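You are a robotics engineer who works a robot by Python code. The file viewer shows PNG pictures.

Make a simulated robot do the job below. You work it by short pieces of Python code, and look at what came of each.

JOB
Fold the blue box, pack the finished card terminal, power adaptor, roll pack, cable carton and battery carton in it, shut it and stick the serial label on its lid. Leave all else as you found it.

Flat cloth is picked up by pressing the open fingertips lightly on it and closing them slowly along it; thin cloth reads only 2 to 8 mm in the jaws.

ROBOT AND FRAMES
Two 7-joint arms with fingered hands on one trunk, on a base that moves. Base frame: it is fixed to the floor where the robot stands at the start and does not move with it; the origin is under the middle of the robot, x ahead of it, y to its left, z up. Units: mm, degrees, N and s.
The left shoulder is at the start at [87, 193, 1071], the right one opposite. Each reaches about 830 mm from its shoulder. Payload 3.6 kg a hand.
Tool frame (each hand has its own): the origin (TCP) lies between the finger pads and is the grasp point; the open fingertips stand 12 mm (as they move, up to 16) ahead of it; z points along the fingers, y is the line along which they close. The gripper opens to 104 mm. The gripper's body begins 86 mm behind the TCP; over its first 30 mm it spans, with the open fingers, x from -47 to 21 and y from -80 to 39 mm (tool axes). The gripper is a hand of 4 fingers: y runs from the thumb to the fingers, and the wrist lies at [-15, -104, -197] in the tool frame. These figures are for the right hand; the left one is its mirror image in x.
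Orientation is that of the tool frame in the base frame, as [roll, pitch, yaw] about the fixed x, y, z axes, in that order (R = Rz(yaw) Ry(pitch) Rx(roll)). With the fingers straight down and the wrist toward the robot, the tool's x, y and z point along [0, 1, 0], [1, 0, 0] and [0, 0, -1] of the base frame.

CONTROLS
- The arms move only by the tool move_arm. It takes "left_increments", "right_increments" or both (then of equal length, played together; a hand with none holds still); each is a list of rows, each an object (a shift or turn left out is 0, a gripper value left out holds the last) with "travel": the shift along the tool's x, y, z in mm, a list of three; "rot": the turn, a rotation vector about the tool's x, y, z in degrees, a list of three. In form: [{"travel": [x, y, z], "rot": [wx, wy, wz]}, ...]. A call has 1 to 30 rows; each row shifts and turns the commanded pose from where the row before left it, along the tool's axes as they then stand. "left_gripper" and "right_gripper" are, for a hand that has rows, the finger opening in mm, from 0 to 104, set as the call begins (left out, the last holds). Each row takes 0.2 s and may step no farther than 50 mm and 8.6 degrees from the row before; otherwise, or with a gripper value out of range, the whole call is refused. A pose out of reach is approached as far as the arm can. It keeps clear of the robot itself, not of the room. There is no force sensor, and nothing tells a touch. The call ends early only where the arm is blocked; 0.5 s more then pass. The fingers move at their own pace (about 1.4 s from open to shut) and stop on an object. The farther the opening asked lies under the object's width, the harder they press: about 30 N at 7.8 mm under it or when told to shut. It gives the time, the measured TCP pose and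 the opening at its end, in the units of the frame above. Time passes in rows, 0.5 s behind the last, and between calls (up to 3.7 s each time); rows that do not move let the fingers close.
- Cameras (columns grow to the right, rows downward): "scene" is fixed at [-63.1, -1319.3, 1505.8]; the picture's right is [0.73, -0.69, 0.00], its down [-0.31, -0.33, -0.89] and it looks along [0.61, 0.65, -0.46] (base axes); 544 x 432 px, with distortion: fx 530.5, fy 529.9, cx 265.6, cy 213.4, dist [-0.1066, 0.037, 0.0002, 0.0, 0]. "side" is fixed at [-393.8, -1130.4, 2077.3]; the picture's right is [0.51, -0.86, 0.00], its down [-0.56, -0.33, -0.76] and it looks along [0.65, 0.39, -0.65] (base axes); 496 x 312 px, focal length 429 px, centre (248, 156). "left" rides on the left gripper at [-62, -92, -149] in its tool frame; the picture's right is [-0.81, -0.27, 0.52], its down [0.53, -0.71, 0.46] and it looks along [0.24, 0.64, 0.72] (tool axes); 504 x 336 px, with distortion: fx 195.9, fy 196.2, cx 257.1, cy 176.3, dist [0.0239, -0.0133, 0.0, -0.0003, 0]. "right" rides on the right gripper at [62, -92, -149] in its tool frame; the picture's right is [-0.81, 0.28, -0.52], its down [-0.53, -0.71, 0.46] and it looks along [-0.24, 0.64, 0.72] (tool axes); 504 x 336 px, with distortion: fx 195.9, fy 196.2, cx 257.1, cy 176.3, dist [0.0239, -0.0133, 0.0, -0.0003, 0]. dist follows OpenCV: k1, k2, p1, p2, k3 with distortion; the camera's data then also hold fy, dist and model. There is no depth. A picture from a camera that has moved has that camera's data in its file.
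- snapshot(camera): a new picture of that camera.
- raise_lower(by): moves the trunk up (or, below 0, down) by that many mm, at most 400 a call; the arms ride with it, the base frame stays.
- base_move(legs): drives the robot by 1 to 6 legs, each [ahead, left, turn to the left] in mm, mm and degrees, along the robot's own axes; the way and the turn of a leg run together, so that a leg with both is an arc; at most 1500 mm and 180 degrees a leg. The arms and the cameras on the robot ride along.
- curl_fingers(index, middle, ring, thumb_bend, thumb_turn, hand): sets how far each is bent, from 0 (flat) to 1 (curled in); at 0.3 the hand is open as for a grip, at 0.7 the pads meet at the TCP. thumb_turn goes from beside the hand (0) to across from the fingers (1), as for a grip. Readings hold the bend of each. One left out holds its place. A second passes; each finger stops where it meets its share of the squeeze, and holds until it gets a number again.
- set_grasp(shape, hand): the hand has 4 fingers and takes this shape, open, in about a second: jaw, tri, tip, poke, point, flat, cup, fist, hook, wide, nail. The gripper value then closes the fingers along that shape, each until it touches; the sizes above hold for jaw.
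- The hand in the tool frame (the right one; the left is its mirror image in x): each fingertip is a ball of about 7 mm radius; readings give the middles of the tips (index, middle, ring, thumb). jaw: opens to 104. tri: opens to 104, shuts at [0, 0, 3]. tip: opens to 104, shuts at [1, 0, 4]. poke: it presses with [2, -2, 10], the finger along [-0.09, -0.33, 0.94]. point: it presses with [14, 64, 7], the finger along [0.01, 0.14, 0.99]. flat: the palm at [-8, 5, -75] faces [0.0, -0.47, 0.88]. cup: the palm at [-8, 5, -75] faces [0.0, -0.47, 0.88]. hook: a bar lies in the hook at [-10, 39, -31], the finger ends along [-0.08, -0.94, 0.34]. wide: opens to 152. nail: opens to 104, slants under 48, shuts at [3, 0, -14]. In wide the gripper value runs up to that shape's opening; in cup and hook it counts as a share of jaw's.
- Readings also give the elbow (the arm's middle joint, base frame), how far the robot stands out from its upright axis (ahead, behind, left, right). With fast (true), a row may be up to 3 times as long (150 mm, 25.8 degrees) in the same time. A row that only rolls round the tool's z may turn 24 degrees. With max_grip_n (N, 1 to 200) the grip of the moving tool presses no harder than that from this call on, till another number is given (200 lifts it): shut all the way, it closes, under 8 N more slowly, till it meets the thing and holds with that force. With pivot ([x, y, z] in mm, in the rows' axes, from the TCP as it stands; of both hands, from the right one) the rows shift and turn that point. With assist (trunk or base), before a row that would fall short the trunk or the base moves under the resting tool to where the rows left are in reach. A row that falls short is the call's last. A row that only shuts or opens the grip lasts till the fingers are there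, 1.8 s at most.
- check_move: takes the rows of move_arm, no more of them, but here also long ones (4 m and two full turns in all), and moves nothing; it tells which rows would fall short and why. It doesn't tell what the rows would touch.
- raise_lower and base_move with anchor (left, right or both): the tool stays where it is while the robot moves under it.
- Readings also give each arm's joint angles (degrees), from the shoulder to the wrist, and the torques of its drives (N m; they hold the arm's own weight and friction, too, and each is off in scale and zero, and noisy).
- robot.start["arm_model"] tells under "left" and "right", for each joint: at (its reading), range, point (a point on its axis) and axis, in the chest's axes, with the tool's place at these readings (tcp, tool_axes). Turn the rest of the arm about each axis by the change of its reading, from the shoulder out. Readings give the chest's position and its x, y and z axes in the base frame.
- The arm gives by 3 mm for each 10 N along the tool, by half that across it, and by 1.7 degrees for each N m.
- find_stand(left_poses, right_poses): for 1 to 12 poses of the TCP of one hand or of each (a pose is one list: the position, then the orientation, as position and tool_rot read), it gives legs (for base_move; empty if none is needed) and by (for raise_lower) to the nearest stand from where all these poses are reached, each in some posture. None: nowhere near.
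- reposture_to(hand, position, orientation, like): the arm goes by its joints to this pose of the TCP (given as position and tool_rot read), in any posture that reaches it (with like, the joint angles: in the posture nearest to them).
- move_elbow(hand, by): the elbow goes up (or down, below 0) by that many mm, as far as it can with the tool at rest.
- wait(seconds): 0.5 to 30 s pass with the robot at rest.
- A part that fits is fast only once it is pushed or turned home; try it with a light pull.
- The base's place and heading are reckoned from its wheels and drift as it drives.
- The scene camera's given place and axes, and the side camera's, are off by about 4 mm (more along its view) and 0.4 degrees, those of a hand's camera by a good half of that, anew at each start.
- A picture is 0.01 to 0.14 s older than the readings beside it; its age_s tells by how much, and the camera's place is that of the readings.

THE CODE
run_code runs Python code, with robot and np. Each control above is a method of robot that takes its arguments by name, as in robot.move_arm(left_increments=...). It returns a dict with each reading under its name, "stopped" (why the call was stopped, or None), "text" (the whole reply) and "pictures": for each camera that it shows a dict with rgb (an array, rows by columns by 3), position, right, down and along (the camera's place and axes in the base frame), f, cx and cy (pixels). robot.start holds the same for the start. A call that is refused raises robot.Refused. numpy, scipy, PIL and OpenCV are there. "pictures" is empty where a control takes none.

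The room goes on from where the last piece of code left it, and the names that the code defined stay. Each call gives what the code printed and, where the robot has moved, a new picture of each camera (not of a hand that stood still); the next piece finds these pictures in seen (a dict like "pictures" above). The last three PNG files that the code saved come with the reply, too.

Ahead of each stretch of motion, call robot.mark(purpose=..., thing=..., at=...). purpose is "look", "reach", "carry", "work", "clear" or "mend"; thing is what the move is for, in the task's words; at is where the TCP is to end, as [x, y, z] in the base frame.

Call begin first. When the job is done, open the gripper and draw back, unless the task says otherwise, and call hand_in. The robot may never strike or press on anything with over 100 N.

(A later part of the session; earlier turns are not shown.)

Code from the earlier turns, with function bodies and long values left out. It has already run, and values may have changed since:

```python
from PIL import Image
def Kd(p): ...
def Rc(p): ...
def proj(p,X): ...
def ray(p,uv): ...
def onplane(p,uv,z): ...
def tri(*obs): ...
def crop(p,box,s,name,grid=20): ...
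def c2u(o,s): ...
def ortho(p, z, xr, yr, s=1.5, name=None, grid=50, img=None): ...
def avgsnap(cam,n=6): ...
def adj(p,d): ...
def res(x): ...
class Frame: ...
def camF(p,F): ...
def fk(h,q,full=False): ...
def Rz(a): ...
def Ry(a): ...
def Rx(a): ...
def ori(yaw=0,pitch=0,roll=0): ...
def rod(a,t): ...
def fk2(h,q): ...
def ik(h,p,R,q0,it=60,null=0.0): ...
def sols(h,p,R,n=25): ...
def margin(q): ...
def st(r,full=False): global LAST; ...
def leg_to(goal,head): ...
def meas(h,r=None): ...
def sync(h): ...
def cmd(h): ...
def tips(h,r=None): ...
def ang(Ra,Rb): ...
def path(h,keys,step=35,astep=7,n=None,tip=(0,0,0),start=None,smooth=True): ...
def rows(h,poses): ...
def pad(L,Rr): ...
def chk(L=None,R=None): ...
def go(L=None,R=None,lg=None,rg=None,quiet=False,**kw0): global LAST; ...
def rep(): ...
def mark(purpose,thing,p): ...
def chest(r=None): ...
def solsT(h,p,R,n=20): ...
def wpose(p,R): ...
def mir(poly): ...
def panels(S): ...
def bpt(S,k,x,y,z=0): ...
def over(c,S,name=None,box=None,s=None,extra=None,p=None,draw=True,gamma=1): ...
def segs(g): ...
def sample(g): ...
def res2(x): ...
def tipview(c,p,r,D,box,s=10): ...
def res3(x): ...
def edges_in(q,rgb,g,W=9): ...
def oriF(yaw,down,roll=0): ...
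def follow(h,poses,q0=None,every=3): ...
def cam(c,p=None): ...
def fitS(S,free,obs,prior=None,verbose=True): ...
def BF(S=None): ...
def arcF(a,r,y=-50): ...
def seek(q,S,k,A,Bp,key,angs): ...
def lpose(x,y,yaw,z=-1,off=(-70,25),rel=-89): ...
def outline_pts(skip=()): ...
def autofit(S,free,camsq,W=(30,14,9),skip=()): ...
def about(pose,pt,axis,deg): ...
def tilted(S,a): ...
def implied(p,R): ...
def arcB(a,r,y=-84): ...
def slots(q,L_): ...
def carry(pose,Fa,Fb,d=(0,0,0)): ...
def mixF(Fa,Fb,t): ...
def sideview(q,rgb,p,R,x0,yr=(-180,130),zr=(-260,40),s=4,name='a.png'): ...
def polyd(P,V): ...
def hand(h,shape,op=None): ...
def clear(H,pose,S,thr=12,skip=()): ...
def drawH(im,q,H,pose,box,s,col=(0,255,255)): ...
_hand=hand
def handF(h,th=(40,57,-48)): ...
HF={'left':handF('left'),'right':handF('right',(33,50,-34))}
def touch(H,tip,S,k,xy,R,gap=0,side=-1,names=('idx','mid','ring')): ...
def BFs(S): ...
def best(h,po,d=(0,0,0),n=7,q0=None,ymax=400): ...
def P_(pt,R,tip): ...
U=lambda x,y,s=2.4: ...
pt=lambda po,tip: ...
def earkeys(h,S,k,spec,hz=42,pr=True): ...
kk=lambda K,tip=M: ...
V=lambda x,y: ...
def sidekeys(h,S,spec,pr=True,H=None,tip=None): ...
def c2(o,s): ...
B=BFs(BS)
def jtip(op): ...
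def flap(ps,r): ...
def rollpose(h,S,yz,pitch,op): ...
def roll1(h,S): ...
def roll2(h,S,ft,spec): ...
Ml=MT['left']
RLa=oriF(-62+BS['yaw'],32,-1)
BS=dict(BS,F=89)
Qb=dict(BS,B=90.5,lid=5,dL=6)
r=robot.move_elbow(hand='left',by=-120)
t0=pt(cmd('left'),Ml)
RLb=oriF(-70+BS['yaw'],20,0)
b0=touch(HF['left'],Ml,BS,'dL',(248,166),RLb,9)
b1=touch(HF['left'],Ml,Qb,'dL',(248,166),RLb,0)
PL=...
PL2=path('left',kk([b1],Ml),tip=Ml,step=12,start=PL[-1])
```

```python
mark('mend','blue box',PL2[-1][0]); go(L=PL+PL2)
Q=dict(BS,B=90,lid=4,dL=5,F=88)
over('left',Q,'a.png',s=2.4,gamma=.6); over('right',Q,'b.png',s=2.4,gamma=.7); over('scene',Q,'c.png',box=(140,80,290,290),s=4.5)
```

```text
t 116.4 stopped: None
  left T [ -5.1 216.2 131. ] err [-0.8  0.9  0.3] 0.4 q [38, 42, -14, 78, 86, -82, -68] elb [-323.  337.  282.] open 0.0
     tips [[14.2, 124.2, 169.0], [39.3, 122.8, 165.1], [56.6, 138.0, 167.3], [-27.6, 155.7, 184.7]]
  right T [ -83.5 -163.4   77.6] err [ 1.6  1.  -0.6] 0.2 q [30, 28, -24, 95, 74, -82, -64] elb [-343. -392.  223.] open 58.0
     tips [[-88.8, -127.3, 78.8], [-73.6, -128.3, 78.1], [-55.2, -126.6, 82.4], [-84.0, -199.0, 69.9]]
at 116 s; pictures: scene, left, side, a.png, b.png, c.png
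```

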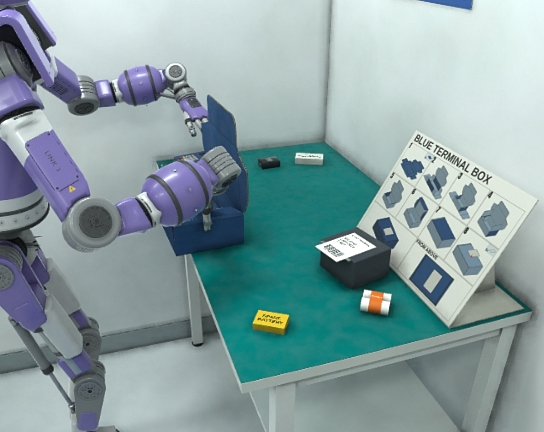

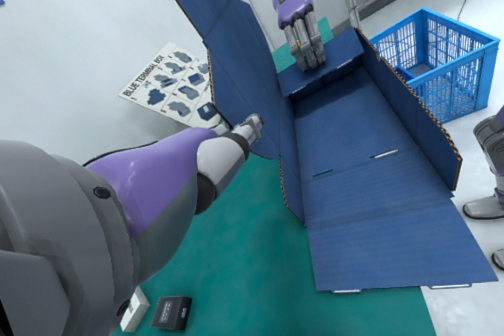

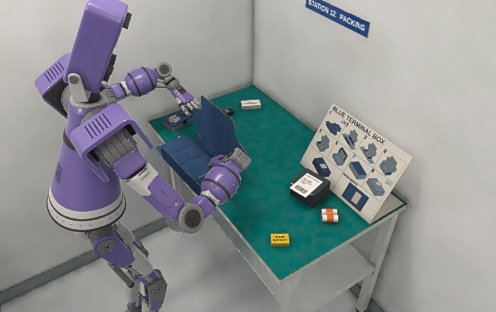

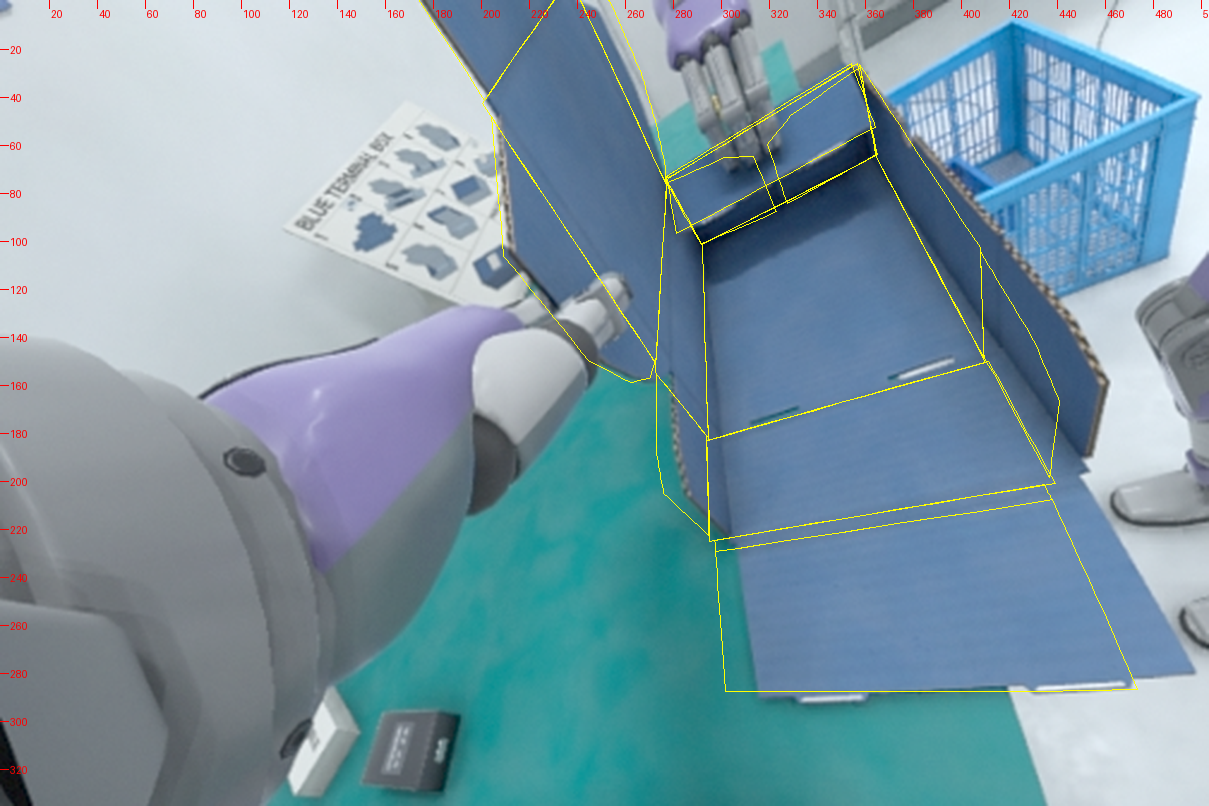

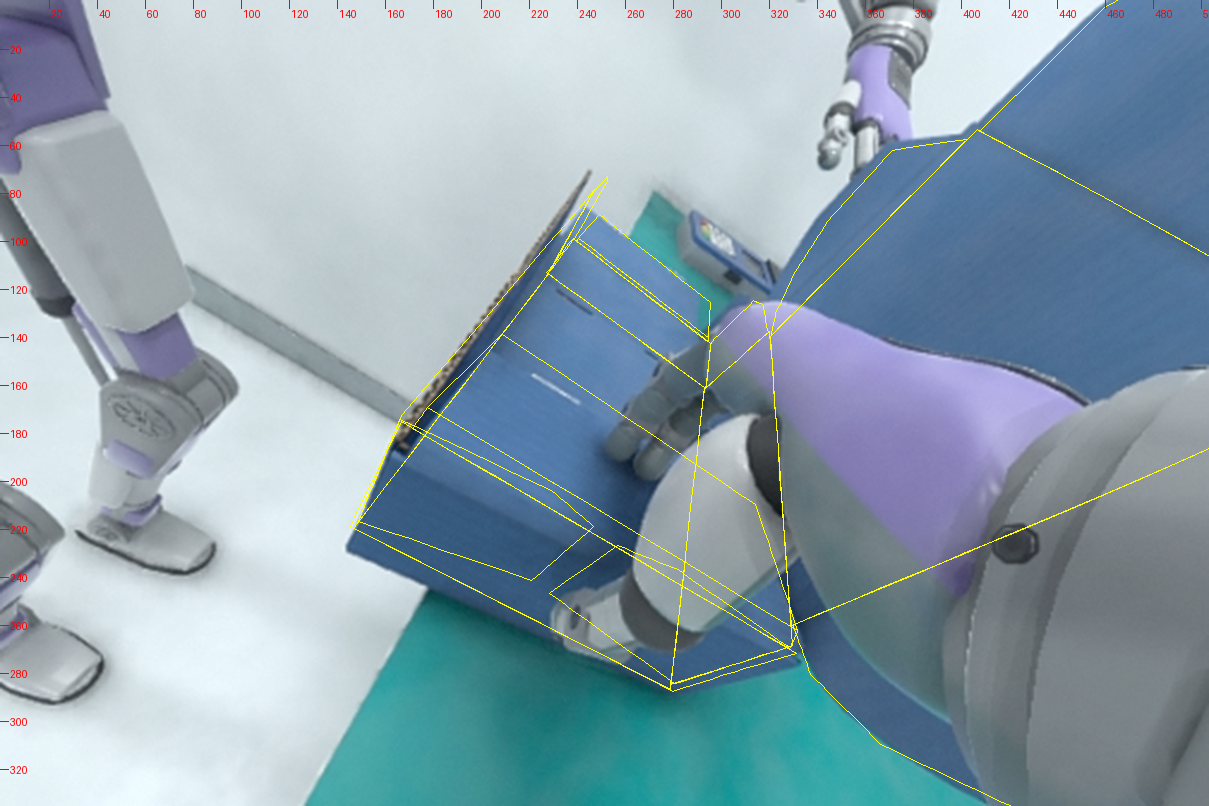

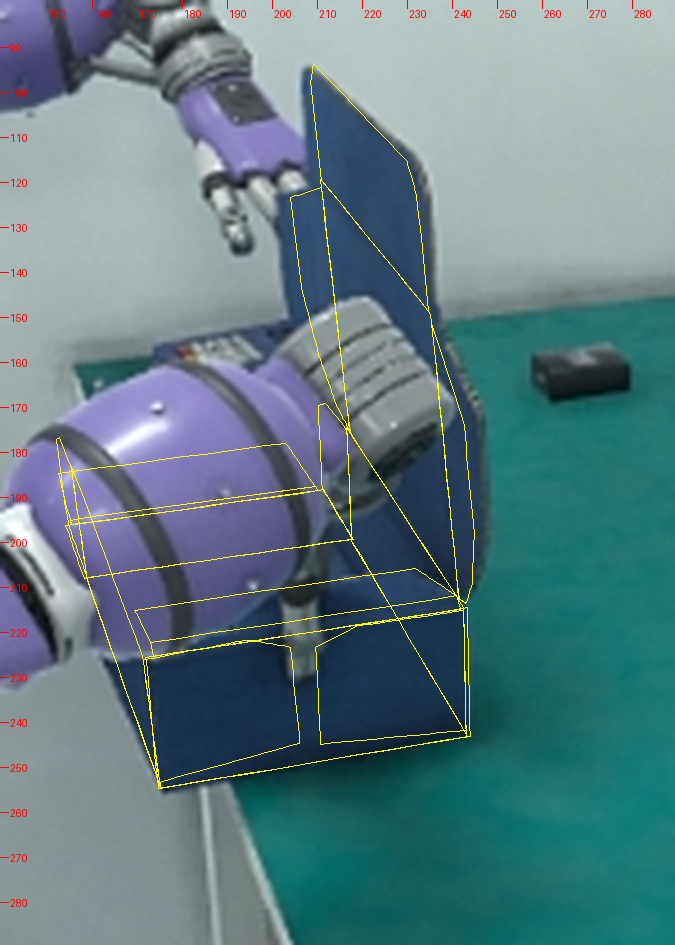

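```python
qL=cam('left'); qR=cam('right')
obs=[(qL,k,xy,U(*uv)) for k,xy,uv in [('IL',(81,300.4),(760,697)),('IL',(-81,300.4),(1194,672)),('base',(62.5,126.8),(751,423)),('base',(29,126.8),(800,408)),('base',(-29,126.8),(889,378)),('base',(-62.5,126.8),(954,360)),('base',(86.5,-130.5),(702,243))]]
obs+=[(qR,'base',(-88,-135),U(347,550))]
Q=fitS(dict(BS,B=90,lid=3,dL=5,F=88,SR=86,pR=58,IR=58,eBR=90,eFR=90),['x','y','yaw'],obs)
over('left',Q,'a.png',box=(250,10,400,130),s=8,gamma=.6); over('right',Q,'b.png',box=(130,60,350,300),s=4,gamma=.7)
print(np.round(BFs(Q).l(tips('right'))))
```

```text
{'yaw': 1.8, 'F': 88, 'x': -78.7, 'y': -47.0, 'B': 90, 'lid': 3, 'eBR': 90, 'dR': 5, 'eFR': 90, 'SR': 86, 'pR': 58, 'IR': 58, 'dL': 5} res [-0.1, 0.1, 0.4, -0.4, -0.0, 0.1, -1.1, 0.0, 0.1, -0.0, -1.5, -0.9, -0.7, 2.2, -0.4, -2.5]
[[ -13.  -80.   79.]
 [   3.  -81.   78.]
 [  21.  -80.   82.]
 [ -10. -152.   70.]]
at 116 s; pictures: a.png, b.png
```

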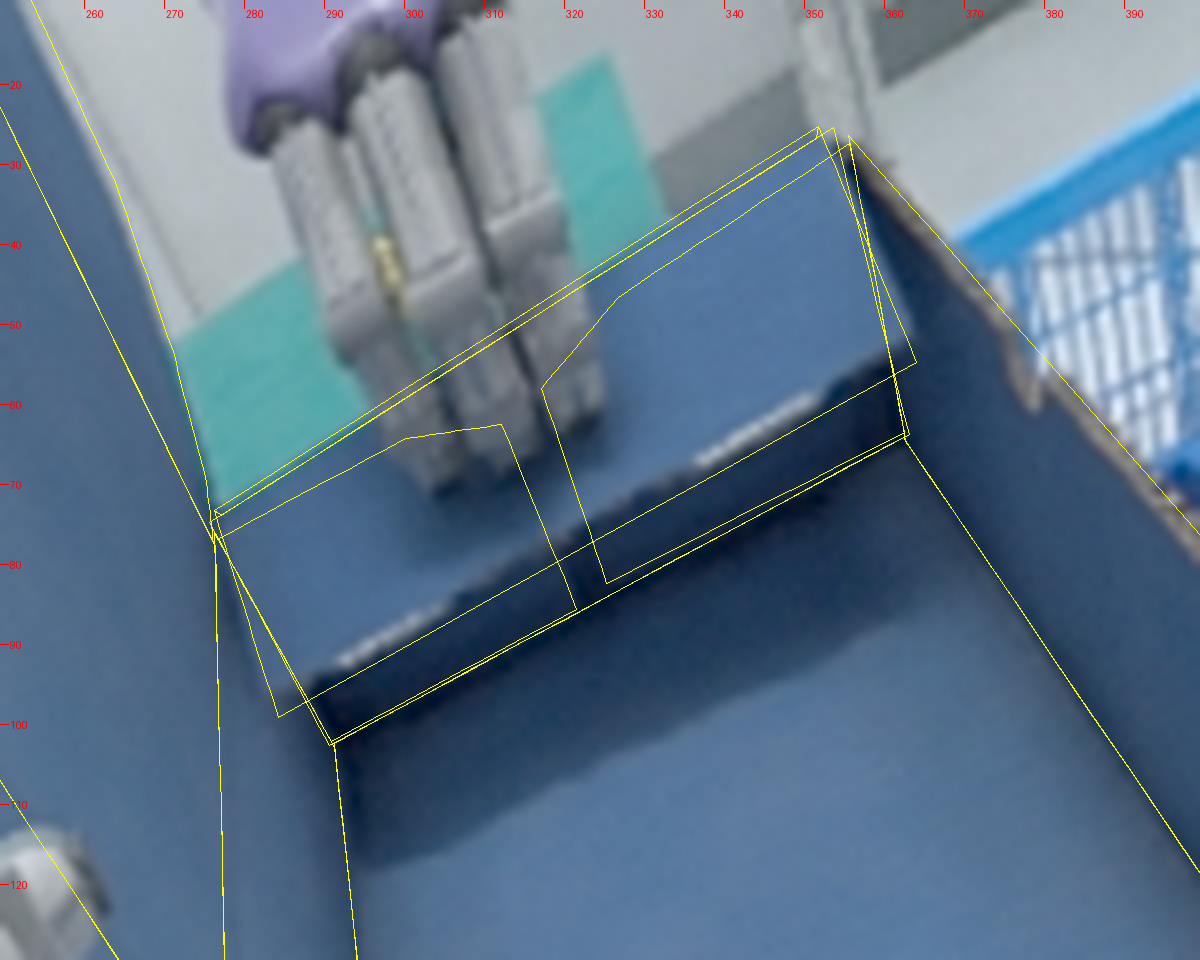

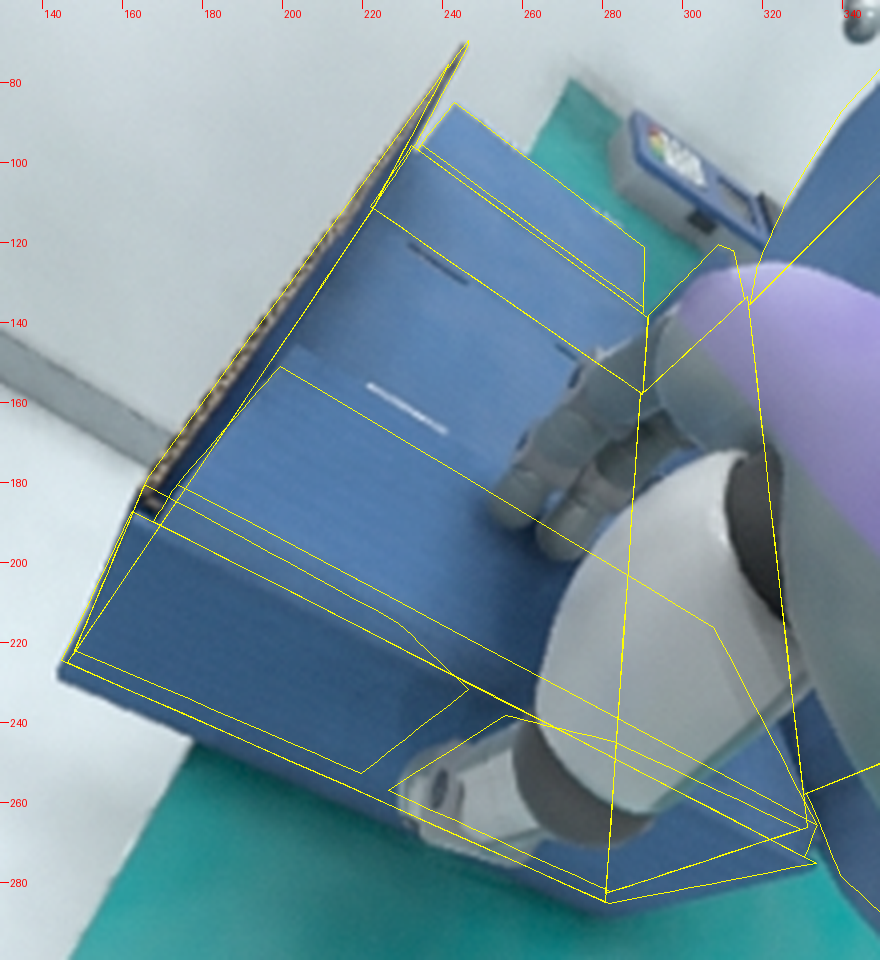

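```python
BS=Q; B=BFs(BS)
R=ori(90+BS['yaw'],3)
P=path('right',[(B.w([-9,-116,60]),ori(90+BS['yaw'],6)),(B.w([-9,-117,44]),R)],step=7)
mark('work','blue box',P[-1][0]); go(R=P,rg=40,max_grip_n=20); print(np.round(B.l(tips('right'))))
Q=dict(BS,SR=89,pR=74,IR=74)
over('left',Q,'a.png',box=(250,10,400,130),s=8,gamma=.6); over('right',Q,'b.png',s=2.4,gamma=.7)
```

```text
t 118.1 stopped: None
  left T [ -5.1 216.  131.1] err [-0.8  0.8  0.4] 0.4 q [38, 42, -14, 78, 86, -82, -68] elb [-323.  337.  282.] open 96.2
     tips [[14.9, 126.0, 167.9], [39.5, 122.6, 165.1], [56.7, 137.9, 167.4], [-27.4, 155.5, 184.9]]
  right T [ -82.1 -164.4   44.3] err [ 2.  -0.2  0.3] 0.2 q [32, 27, -28, 90, 70, -82, -68] elb [-331. -384.  221.] open 33.6
     tips [[-88.5, -143.1, 41.6], [-72.5, -140.2, 41.8], [-55.9, -142.7, 45.4], [-81.1, -187.5, 41.4]]
[[ -13.  -96.   42.]
 [   3.  -93.   42.]
 [  20.  -96.   45.]
 [  -7. -140.   41.]]
at 118 s; pictures: scene, right, left, side, a.png, b.png
```

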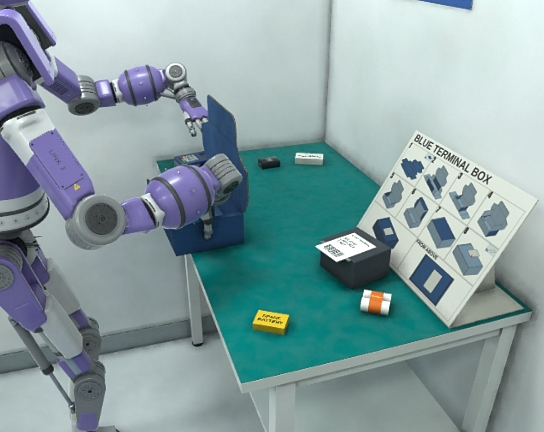

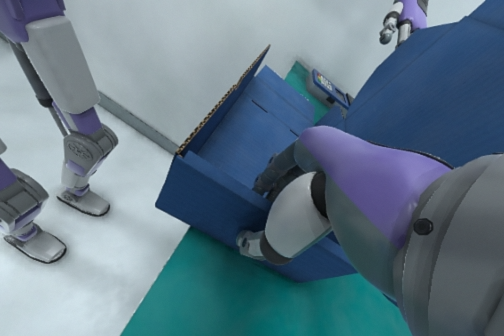

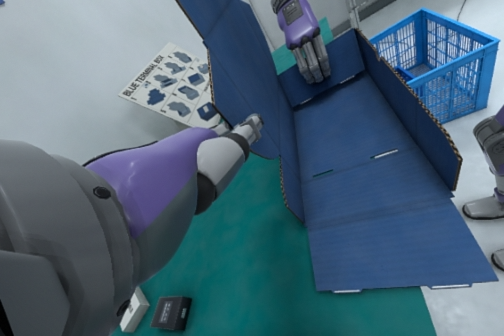

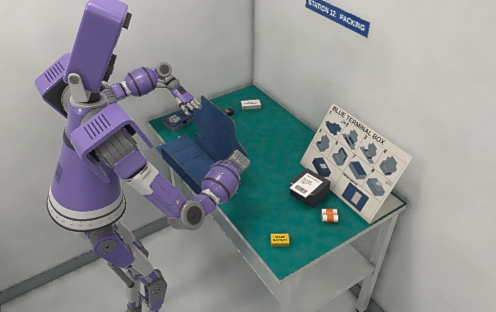

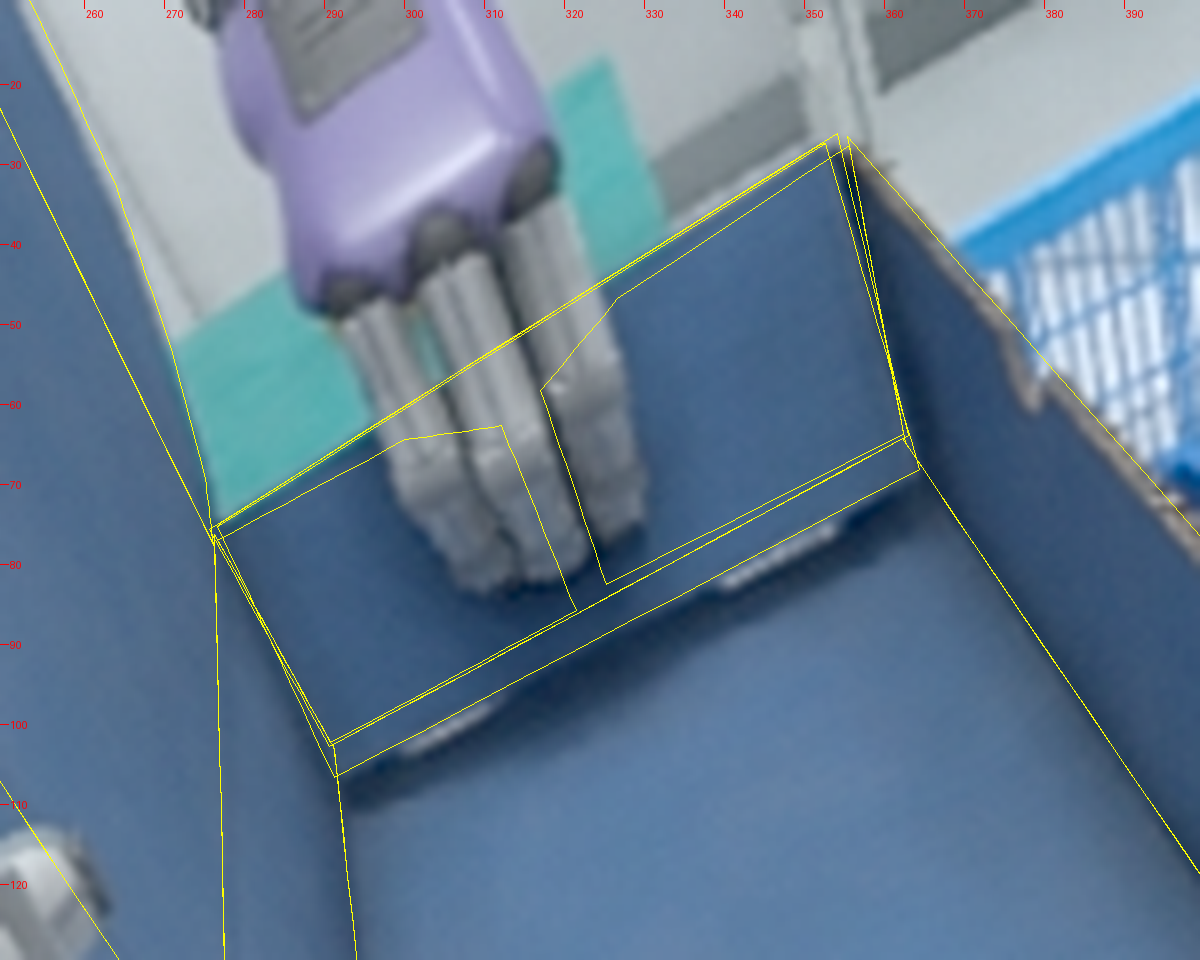

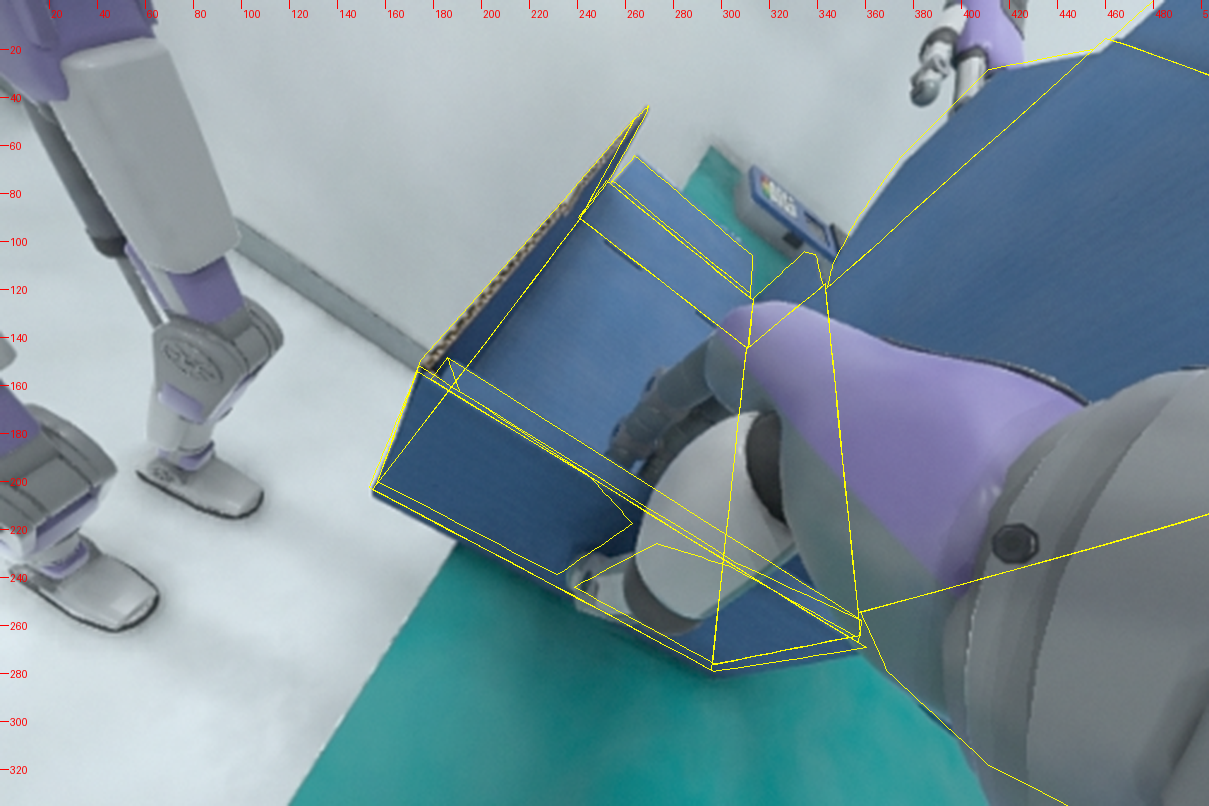

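```python
R=ori(90+BS['yaw'],0)
P=[(B.w([-9,-124,36]),ori(90+BS['yaw'],1.5)),(B.w([-9,-127,30]),R),(B.w([-9,-127.5,29]),R),(B.w([-9,-127.5,29]),R)]
mark('work','blue box',P[-1][0]); go(R=P,rg=0,max_grip_n=30); print(np.round(B.l(tips('right')),1))
Q=dict(BS,SR=90,pR=90,IR=90)
over('left',Q,'a.png',box=(250,10,400,130),s=8,gamma=.6,draw=False); over('right',Q,'b.png',s=2.4,gamma=.7)
```

```text
t 119.4 stopped: None
  left T [ -5.1 216.  131.1] err [-0.8  0.8  0.4] 0.4 q [38, 42, -14, 78, 86, -82, -68] elb [-323.  337.  282.] open 96.2
     tips [[14.9, 126.0, 167.9], [39.5, 122.6, 165.1], [56.7, 137.9, 167.4], [-27.4, 155.5, 184.9]]
  right T [ -81.5 -177.7   31.5] err [ 2.2 -3.   2.5] 0.4 q [32, 27, -29, 88, 68, -81, -68] elb [-333. -386.  226.] open 17.2
     tips [[-88.1, -168.0, 28.9], [-71.3, -165.1, 29.0], [-54.3, -162.2, 31.2], [-81.4, -186.5, 31.0]]
[[ -13.2 -120.7   28.9]
 [   3.6 -118.3   29. ]
 [  20.7 -115.9   31.2]
 [  -7.1 -139.3   31. ]]
at 119 s; pictures: scene, right, side, a.png, b.png
```

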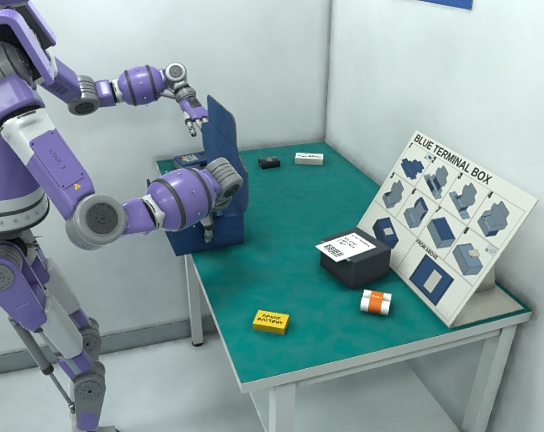

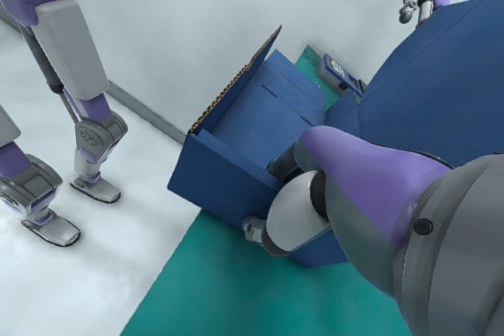

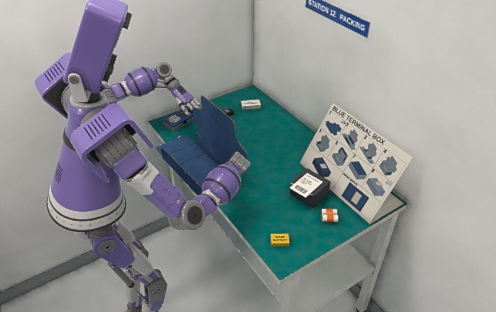

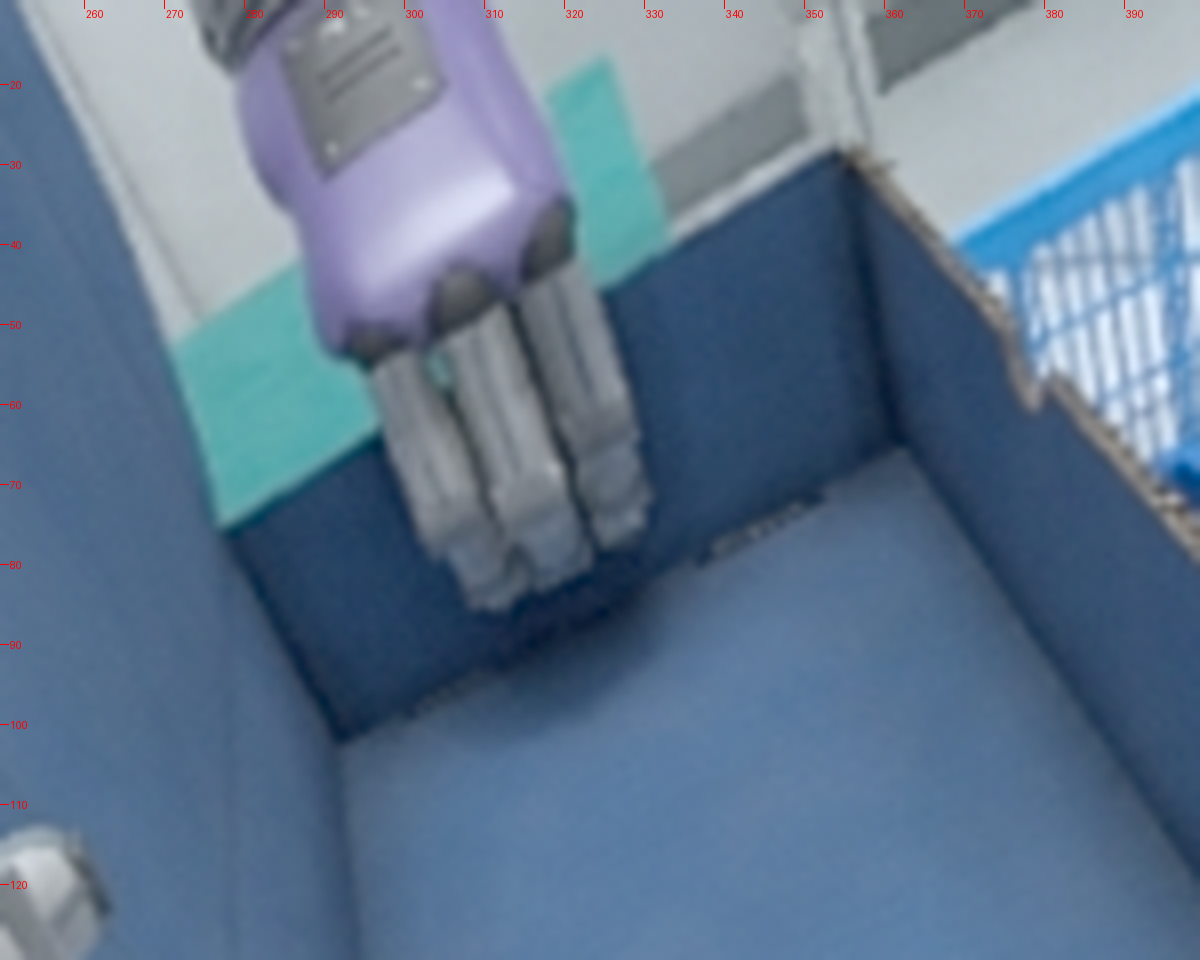

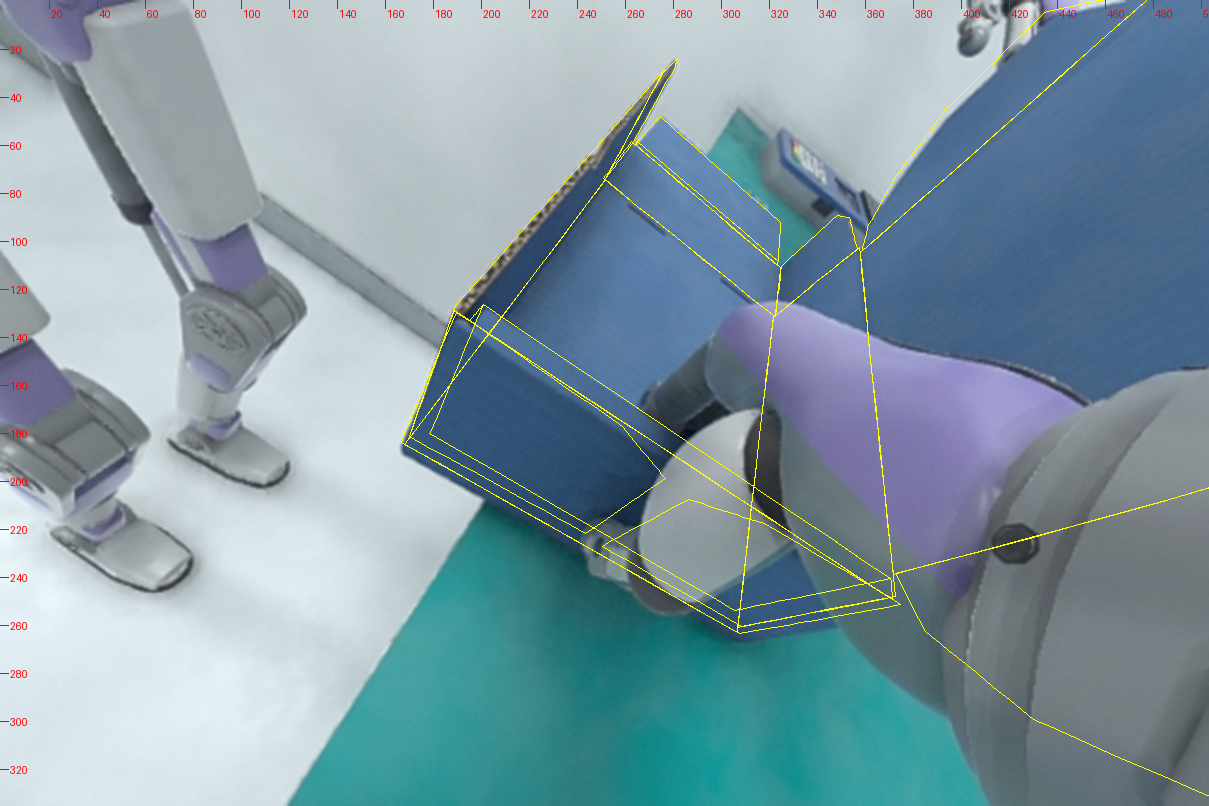

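```python
qL=cam('left'); over('left',dict(BS,SR=90,pR=90,IR=90),'a.png',s=2.4,gamma=.6)
BS=dict(BS,SR=90,pR=90,IR=90,B=85,lid=0,dL=0,F=88,y=-46)
B=BFs(BS)
KB=earkeys('left',BS,'eBL',[(0,56,84,24,-10,6),(0,56,84,24,-10,0),(25,50,84,24,-8,0),(50,47,83,24,-4,0),(75,47,82,24,0,0),(100,52,82,24,0,0),(120,57,82,23,0,0),(138,60,82,22,0,0)],hz=34)
t0=pt(cmd('left'),Ml)
PL=path('left',[(t0+[24,4,-8],oriF(-71,20)),(pt(KB[0],Ml)+[12,4,55],oriF(-79,22,6))]+kk(KB[:1],Ml),tip=Ml,step=25)
for po in PL: print(np.round(B.l(pt(po,Ml))),clear(HF['left'],po,BS,10))
RR=ori(90+BS['yaw'],-3)
PR=path('right',[(B.w([-9,-128,95]),ori(90+BS['yaw'],0)),(B.w([-4,-95,108]),RR),(B.w([6,-45,75]),RR),(B.w([8,-28,24]),RR),(B.w([8,-28,5]),RR)],step=28)
HJ=_hand('right','jaw',36)
for po in PR: print(np.round(B.l(po[0])),clear(HJ,po,dict(BS,SL=90,pL=45,IL=45),12))
chk(L=PL,R=PR); q=follow('left',PL); q=follow('right',PR)
```

```text
0 [131. 187.  30.] ['idx-eBL 6@129,216']
0 [125. 187.  31.] ['idx-eBL -0@129,216']
25 [ 91. 187.  34.] ['idx-eBL 0@117,200']
50 [ 64. 174.  36.] ['idx-eBL 0@118,202', 'mid-eBL 7@120,178']
75 [ 47. 152.  38.] ['idx-eBL 3@119,203', 'mid-eBL 0@120,178']
100 [ 37. 131.  38.] ['mid-eBL 0@120,183']
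120 [ 35. 110.  39.] ['mid-eBL -0@120,187', 'ring-eBL 2@126,164']
138 [38. 96. 38.] ['mid-eBL 6@120,190', 'ring-eBL -0@126,167']
[147. 167. 158.] ['idx-dL 3@262,196']
[147. 173. 144.] ['idx-dL 8@244,197']
[146. 182. 121.] []
[144. 189.  96.] []
[141. 190.  74.] []
[137. 189.  52.] ['idx-eBL 9@151,218']
[131. 187.  30.] ['idx-eBL 6@129,216']
[  -9. -128.   59.] ['thumb-SR 11@-9,-187']
[  -9. -128.   82.] ['thumb-SR 11@-9,-210']
[  -9. -127.   97.] []
[  -5. -103.  107.] ['thumb-pR 12@-5,-218']
[ -1. -80. 105.] []
[  3. -59.  91.] []
[  6. -44.  73.] []
[  7. -34.  53.] []
[  8. -28.  29.] []
[  8. -28.   5.] ['idx-base -7@2,-3', 'mid-base -7@19,-3', 'ring-base -7@36,-3', 'thumb-base -7@8,-54', 'idx-table -8']
check: every row is in reach
    0 [ 19. 219. 124.] [44, 40, -17, 68, 85, -83, -72] [-297.  322.  291.] 
    3 [ 32. 248.  65.] [51, 36, -22, 46, 85, -82, -97] [-267.  301.  301.] 
    6 [ 32. 249.   3.] [56, 29, -25, 27, 83, -78, -118] [-241.  271.  305.] 
    0 [ -84. -175.   59.] [33, 29, -29, 93, 69, -83, -64] [-330. -393.  231.] 
    3 [ -81. -149.  107.] [39, 29, -34, 99, 69, -86, -53] [-304. -392.  246.] 
    6 [-71. -90.  73.] [43, 22, -42, 91, 64, -80, -52] [-285. -353.  240.] 
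    9 [-70. -74.   5.] [41, 18, -47, 79, 62, -71, -59] [-289. -332.  230.]
at 119 s; pictures: scene, side, a.png
```

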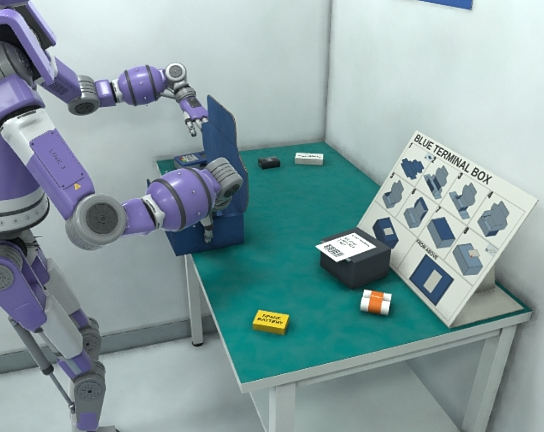

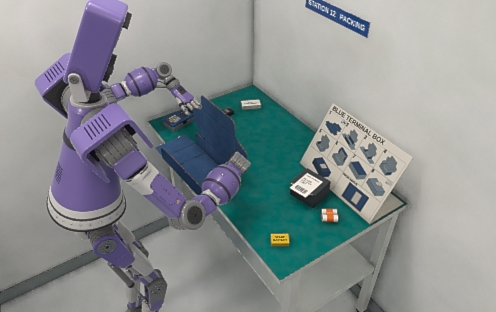

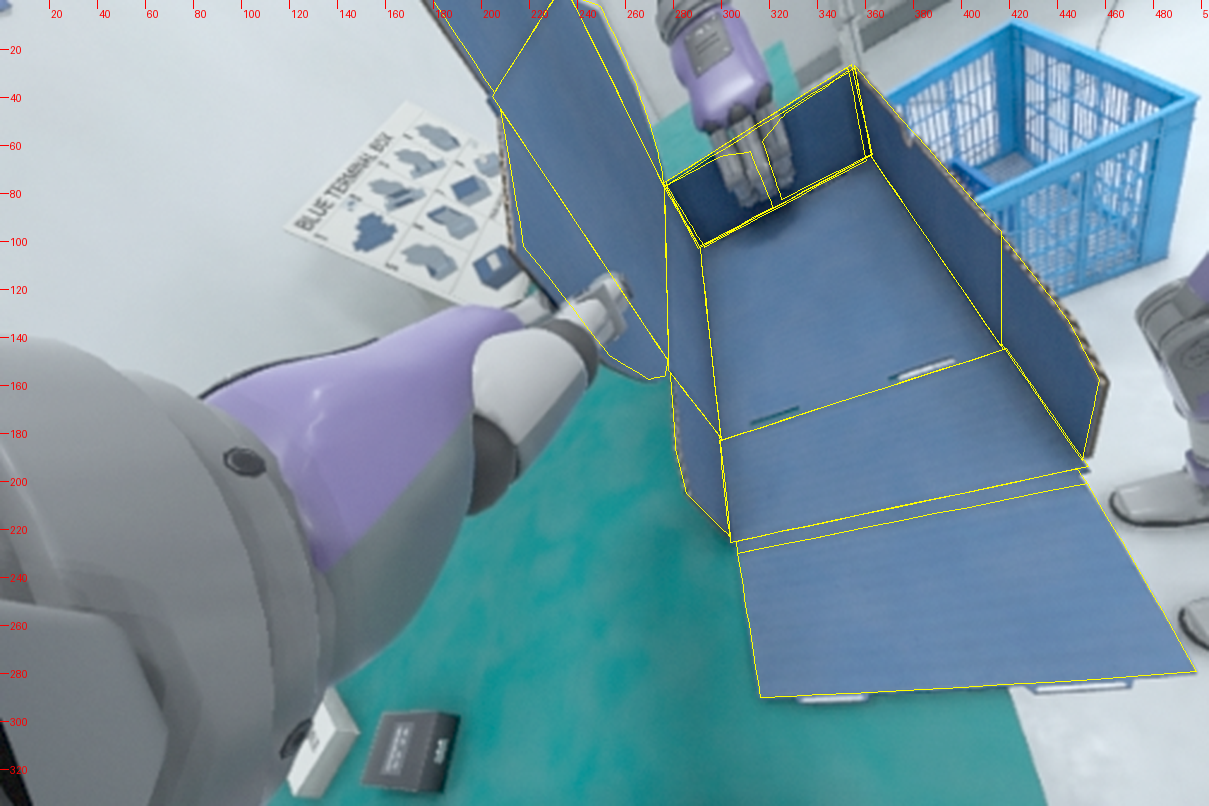

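```python
BS['y']=-47; B=BFs(BS)
KB=earkeys('left',BS,'eBL',[(0,57,83,28,-10,6),(0,57,83,28,-10,0),(25,50,83,27,-8,0),(50,47,83,26,-4,0),(75,47,82,25,0,0),(100,52,82,24,0,0),(120,57,82,23,0,0),(138,60,82,22,0,0)],hz=34)
PR=[(B.w([-9,-128,32]),cmd('right')[1])]
PR+=path('right',[(B.w([-9,-128,95]),ori(90+BS['yaw'],0)),(B.w([-4,-95,110]),RR),(B.w([6,-45,75]),RR),(B.w([8,-28,24]),RR),(B.w([8,-28,13]),RR)],step=28,start=PR[0])+[(B.w([8,-28,5]),RR)]
PL=path('left',[(t0+[26,4,-8],oriF(-71,20)),(pt(KB[0],Ml)+[14,4,55],oriF(-79,24,6))]+kk(KB[:1],Ml),tip=Ml,step=25,n=len(PR))
mark('reach','blue box',PL[-1][0]); go(L=PL,R=PR,rg=36,max_grip_n=200); print(np.round(B.l(tips('right'))))
over('left',BS,'a.png',s=2.4,gamma=.6); over('right',BS,'b.png',s=2.4,gamma=.6)
```

```text
0 [131. 188.  30.] ['idx-eBL 6@131,215']
0 [125. 188.  31.] ['idx-eBL -0@131,215']
25 [ 92. 187.  34.] ['idx-eBL 0@117,200']
50 [ 64. 174.  36.] ['idx-eBL 0@119,202', 'mid-eBL 7@120,178']
75 [ 47. 152.  38.] ['idx-eBL 3@120,203', 'mid-eBL -0@120,178']
100 [ 37. 131.  38.] ['mid-eBL 0@120,183']
120 [ 35. 110.  39.] ['mid-eBL -0@120,187', 'ring-eBL 2@126,164']
138 [38. 96. 38.] ['mid-eBL 6@120,190', 'ring-eBL -0@126,167']
t 122.9 stopped: None
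  left T [ 28.7 252.3   9.5] err [-2.4  2.2 -0.8] 0.4 q [50, 32, -23, 40, 78, -77, -108] elb [-264.  283.  288.] open 96.2
     tips [[20.6, 154.9, 30.8], [44.8, 146.6, 30.4], [64.6, 156.5, 37.1], [-14.7, 192.1, 48.9]]
  right T [-67.9 -72.7  12.1] err [1.9 2.  7.1] 0.9 q [37, 14, -38, 80, 57, -76, -62] elb [-301. -314.  220.] open 35.4
     tips [[-74.3, -51.6, 7.6], [-57.8, -47.0, 7.7], [-42.0, -47.6, 12.0], [-66.7, -98.9, 10.0]]
[[  4.  -5.   8.]
 [ 21.  -1.   8.]
 [ 37.  -2.  12.]
 [ 10. -52.  10.]]
at 123 s; pictures: scene, right, left, side, a.png, b.png
```

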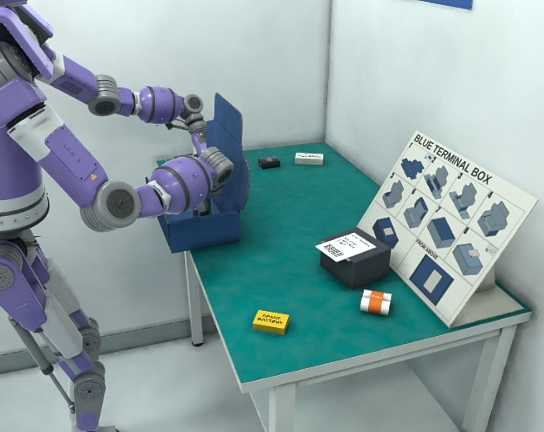

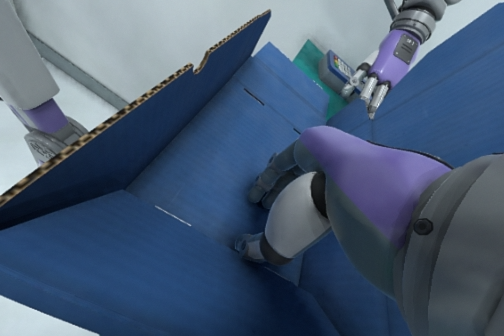

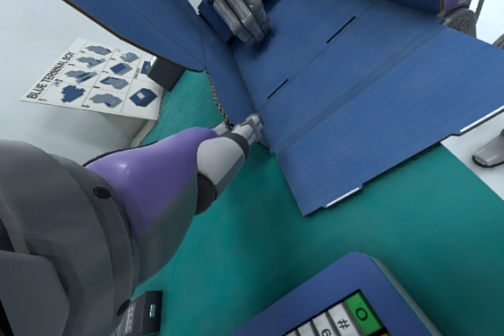

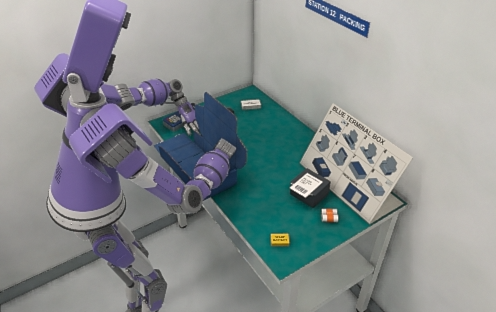

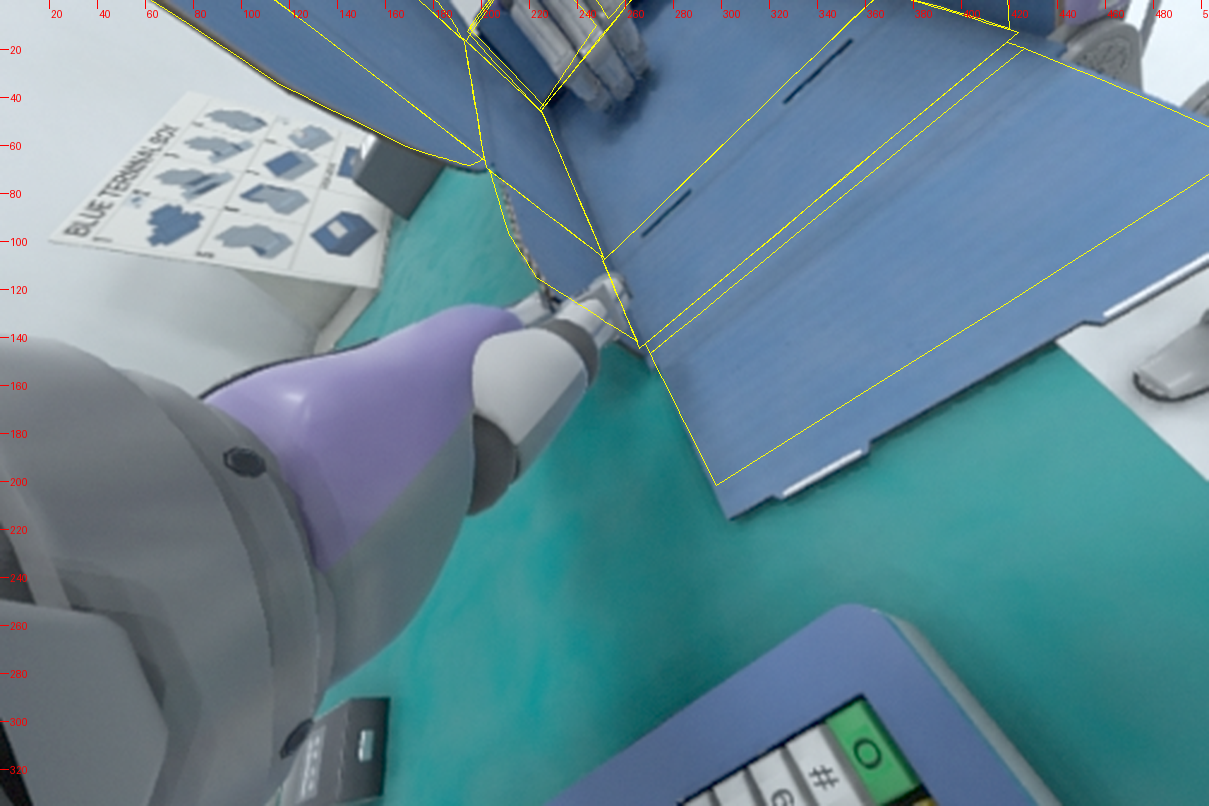

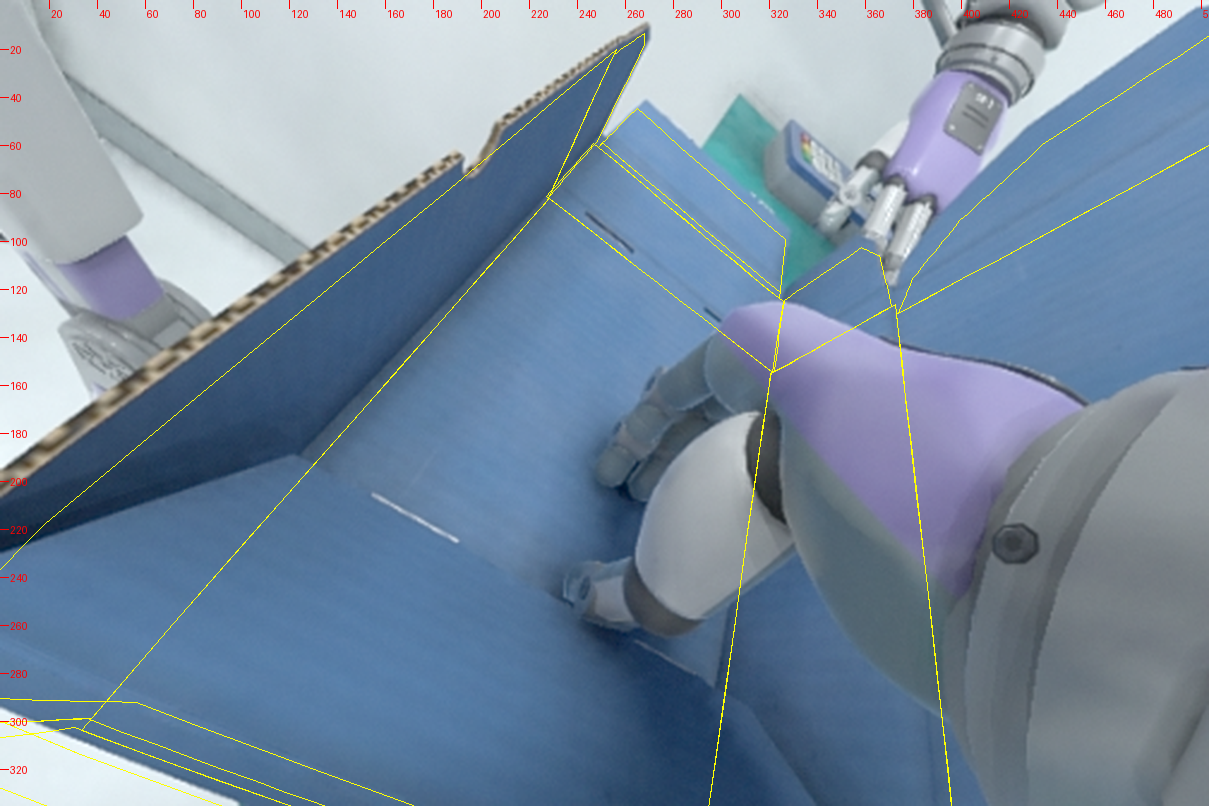

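```python
a=over('scene',None,box=(140,150,270,275),s=6.5,gamma=.7)
b=over('side',None,box=(150,120,260,210),s=7.5,gamma=.7)
im=Image.new('RGB',(a.width+b.width,max(a.height,b.height))); im.paste(a,(0,0)); im.paste(b,(a.width,0)); im.save('a.png')
over('left',None,'b.png',box=(170,0,300,70),s=10,gamma=.6); over('right',None,'c.png',box=(0,150,360,336),s=4,gamma=.6)
```

```text
at 123 s; pictures: a.png, b.png, c.png
```

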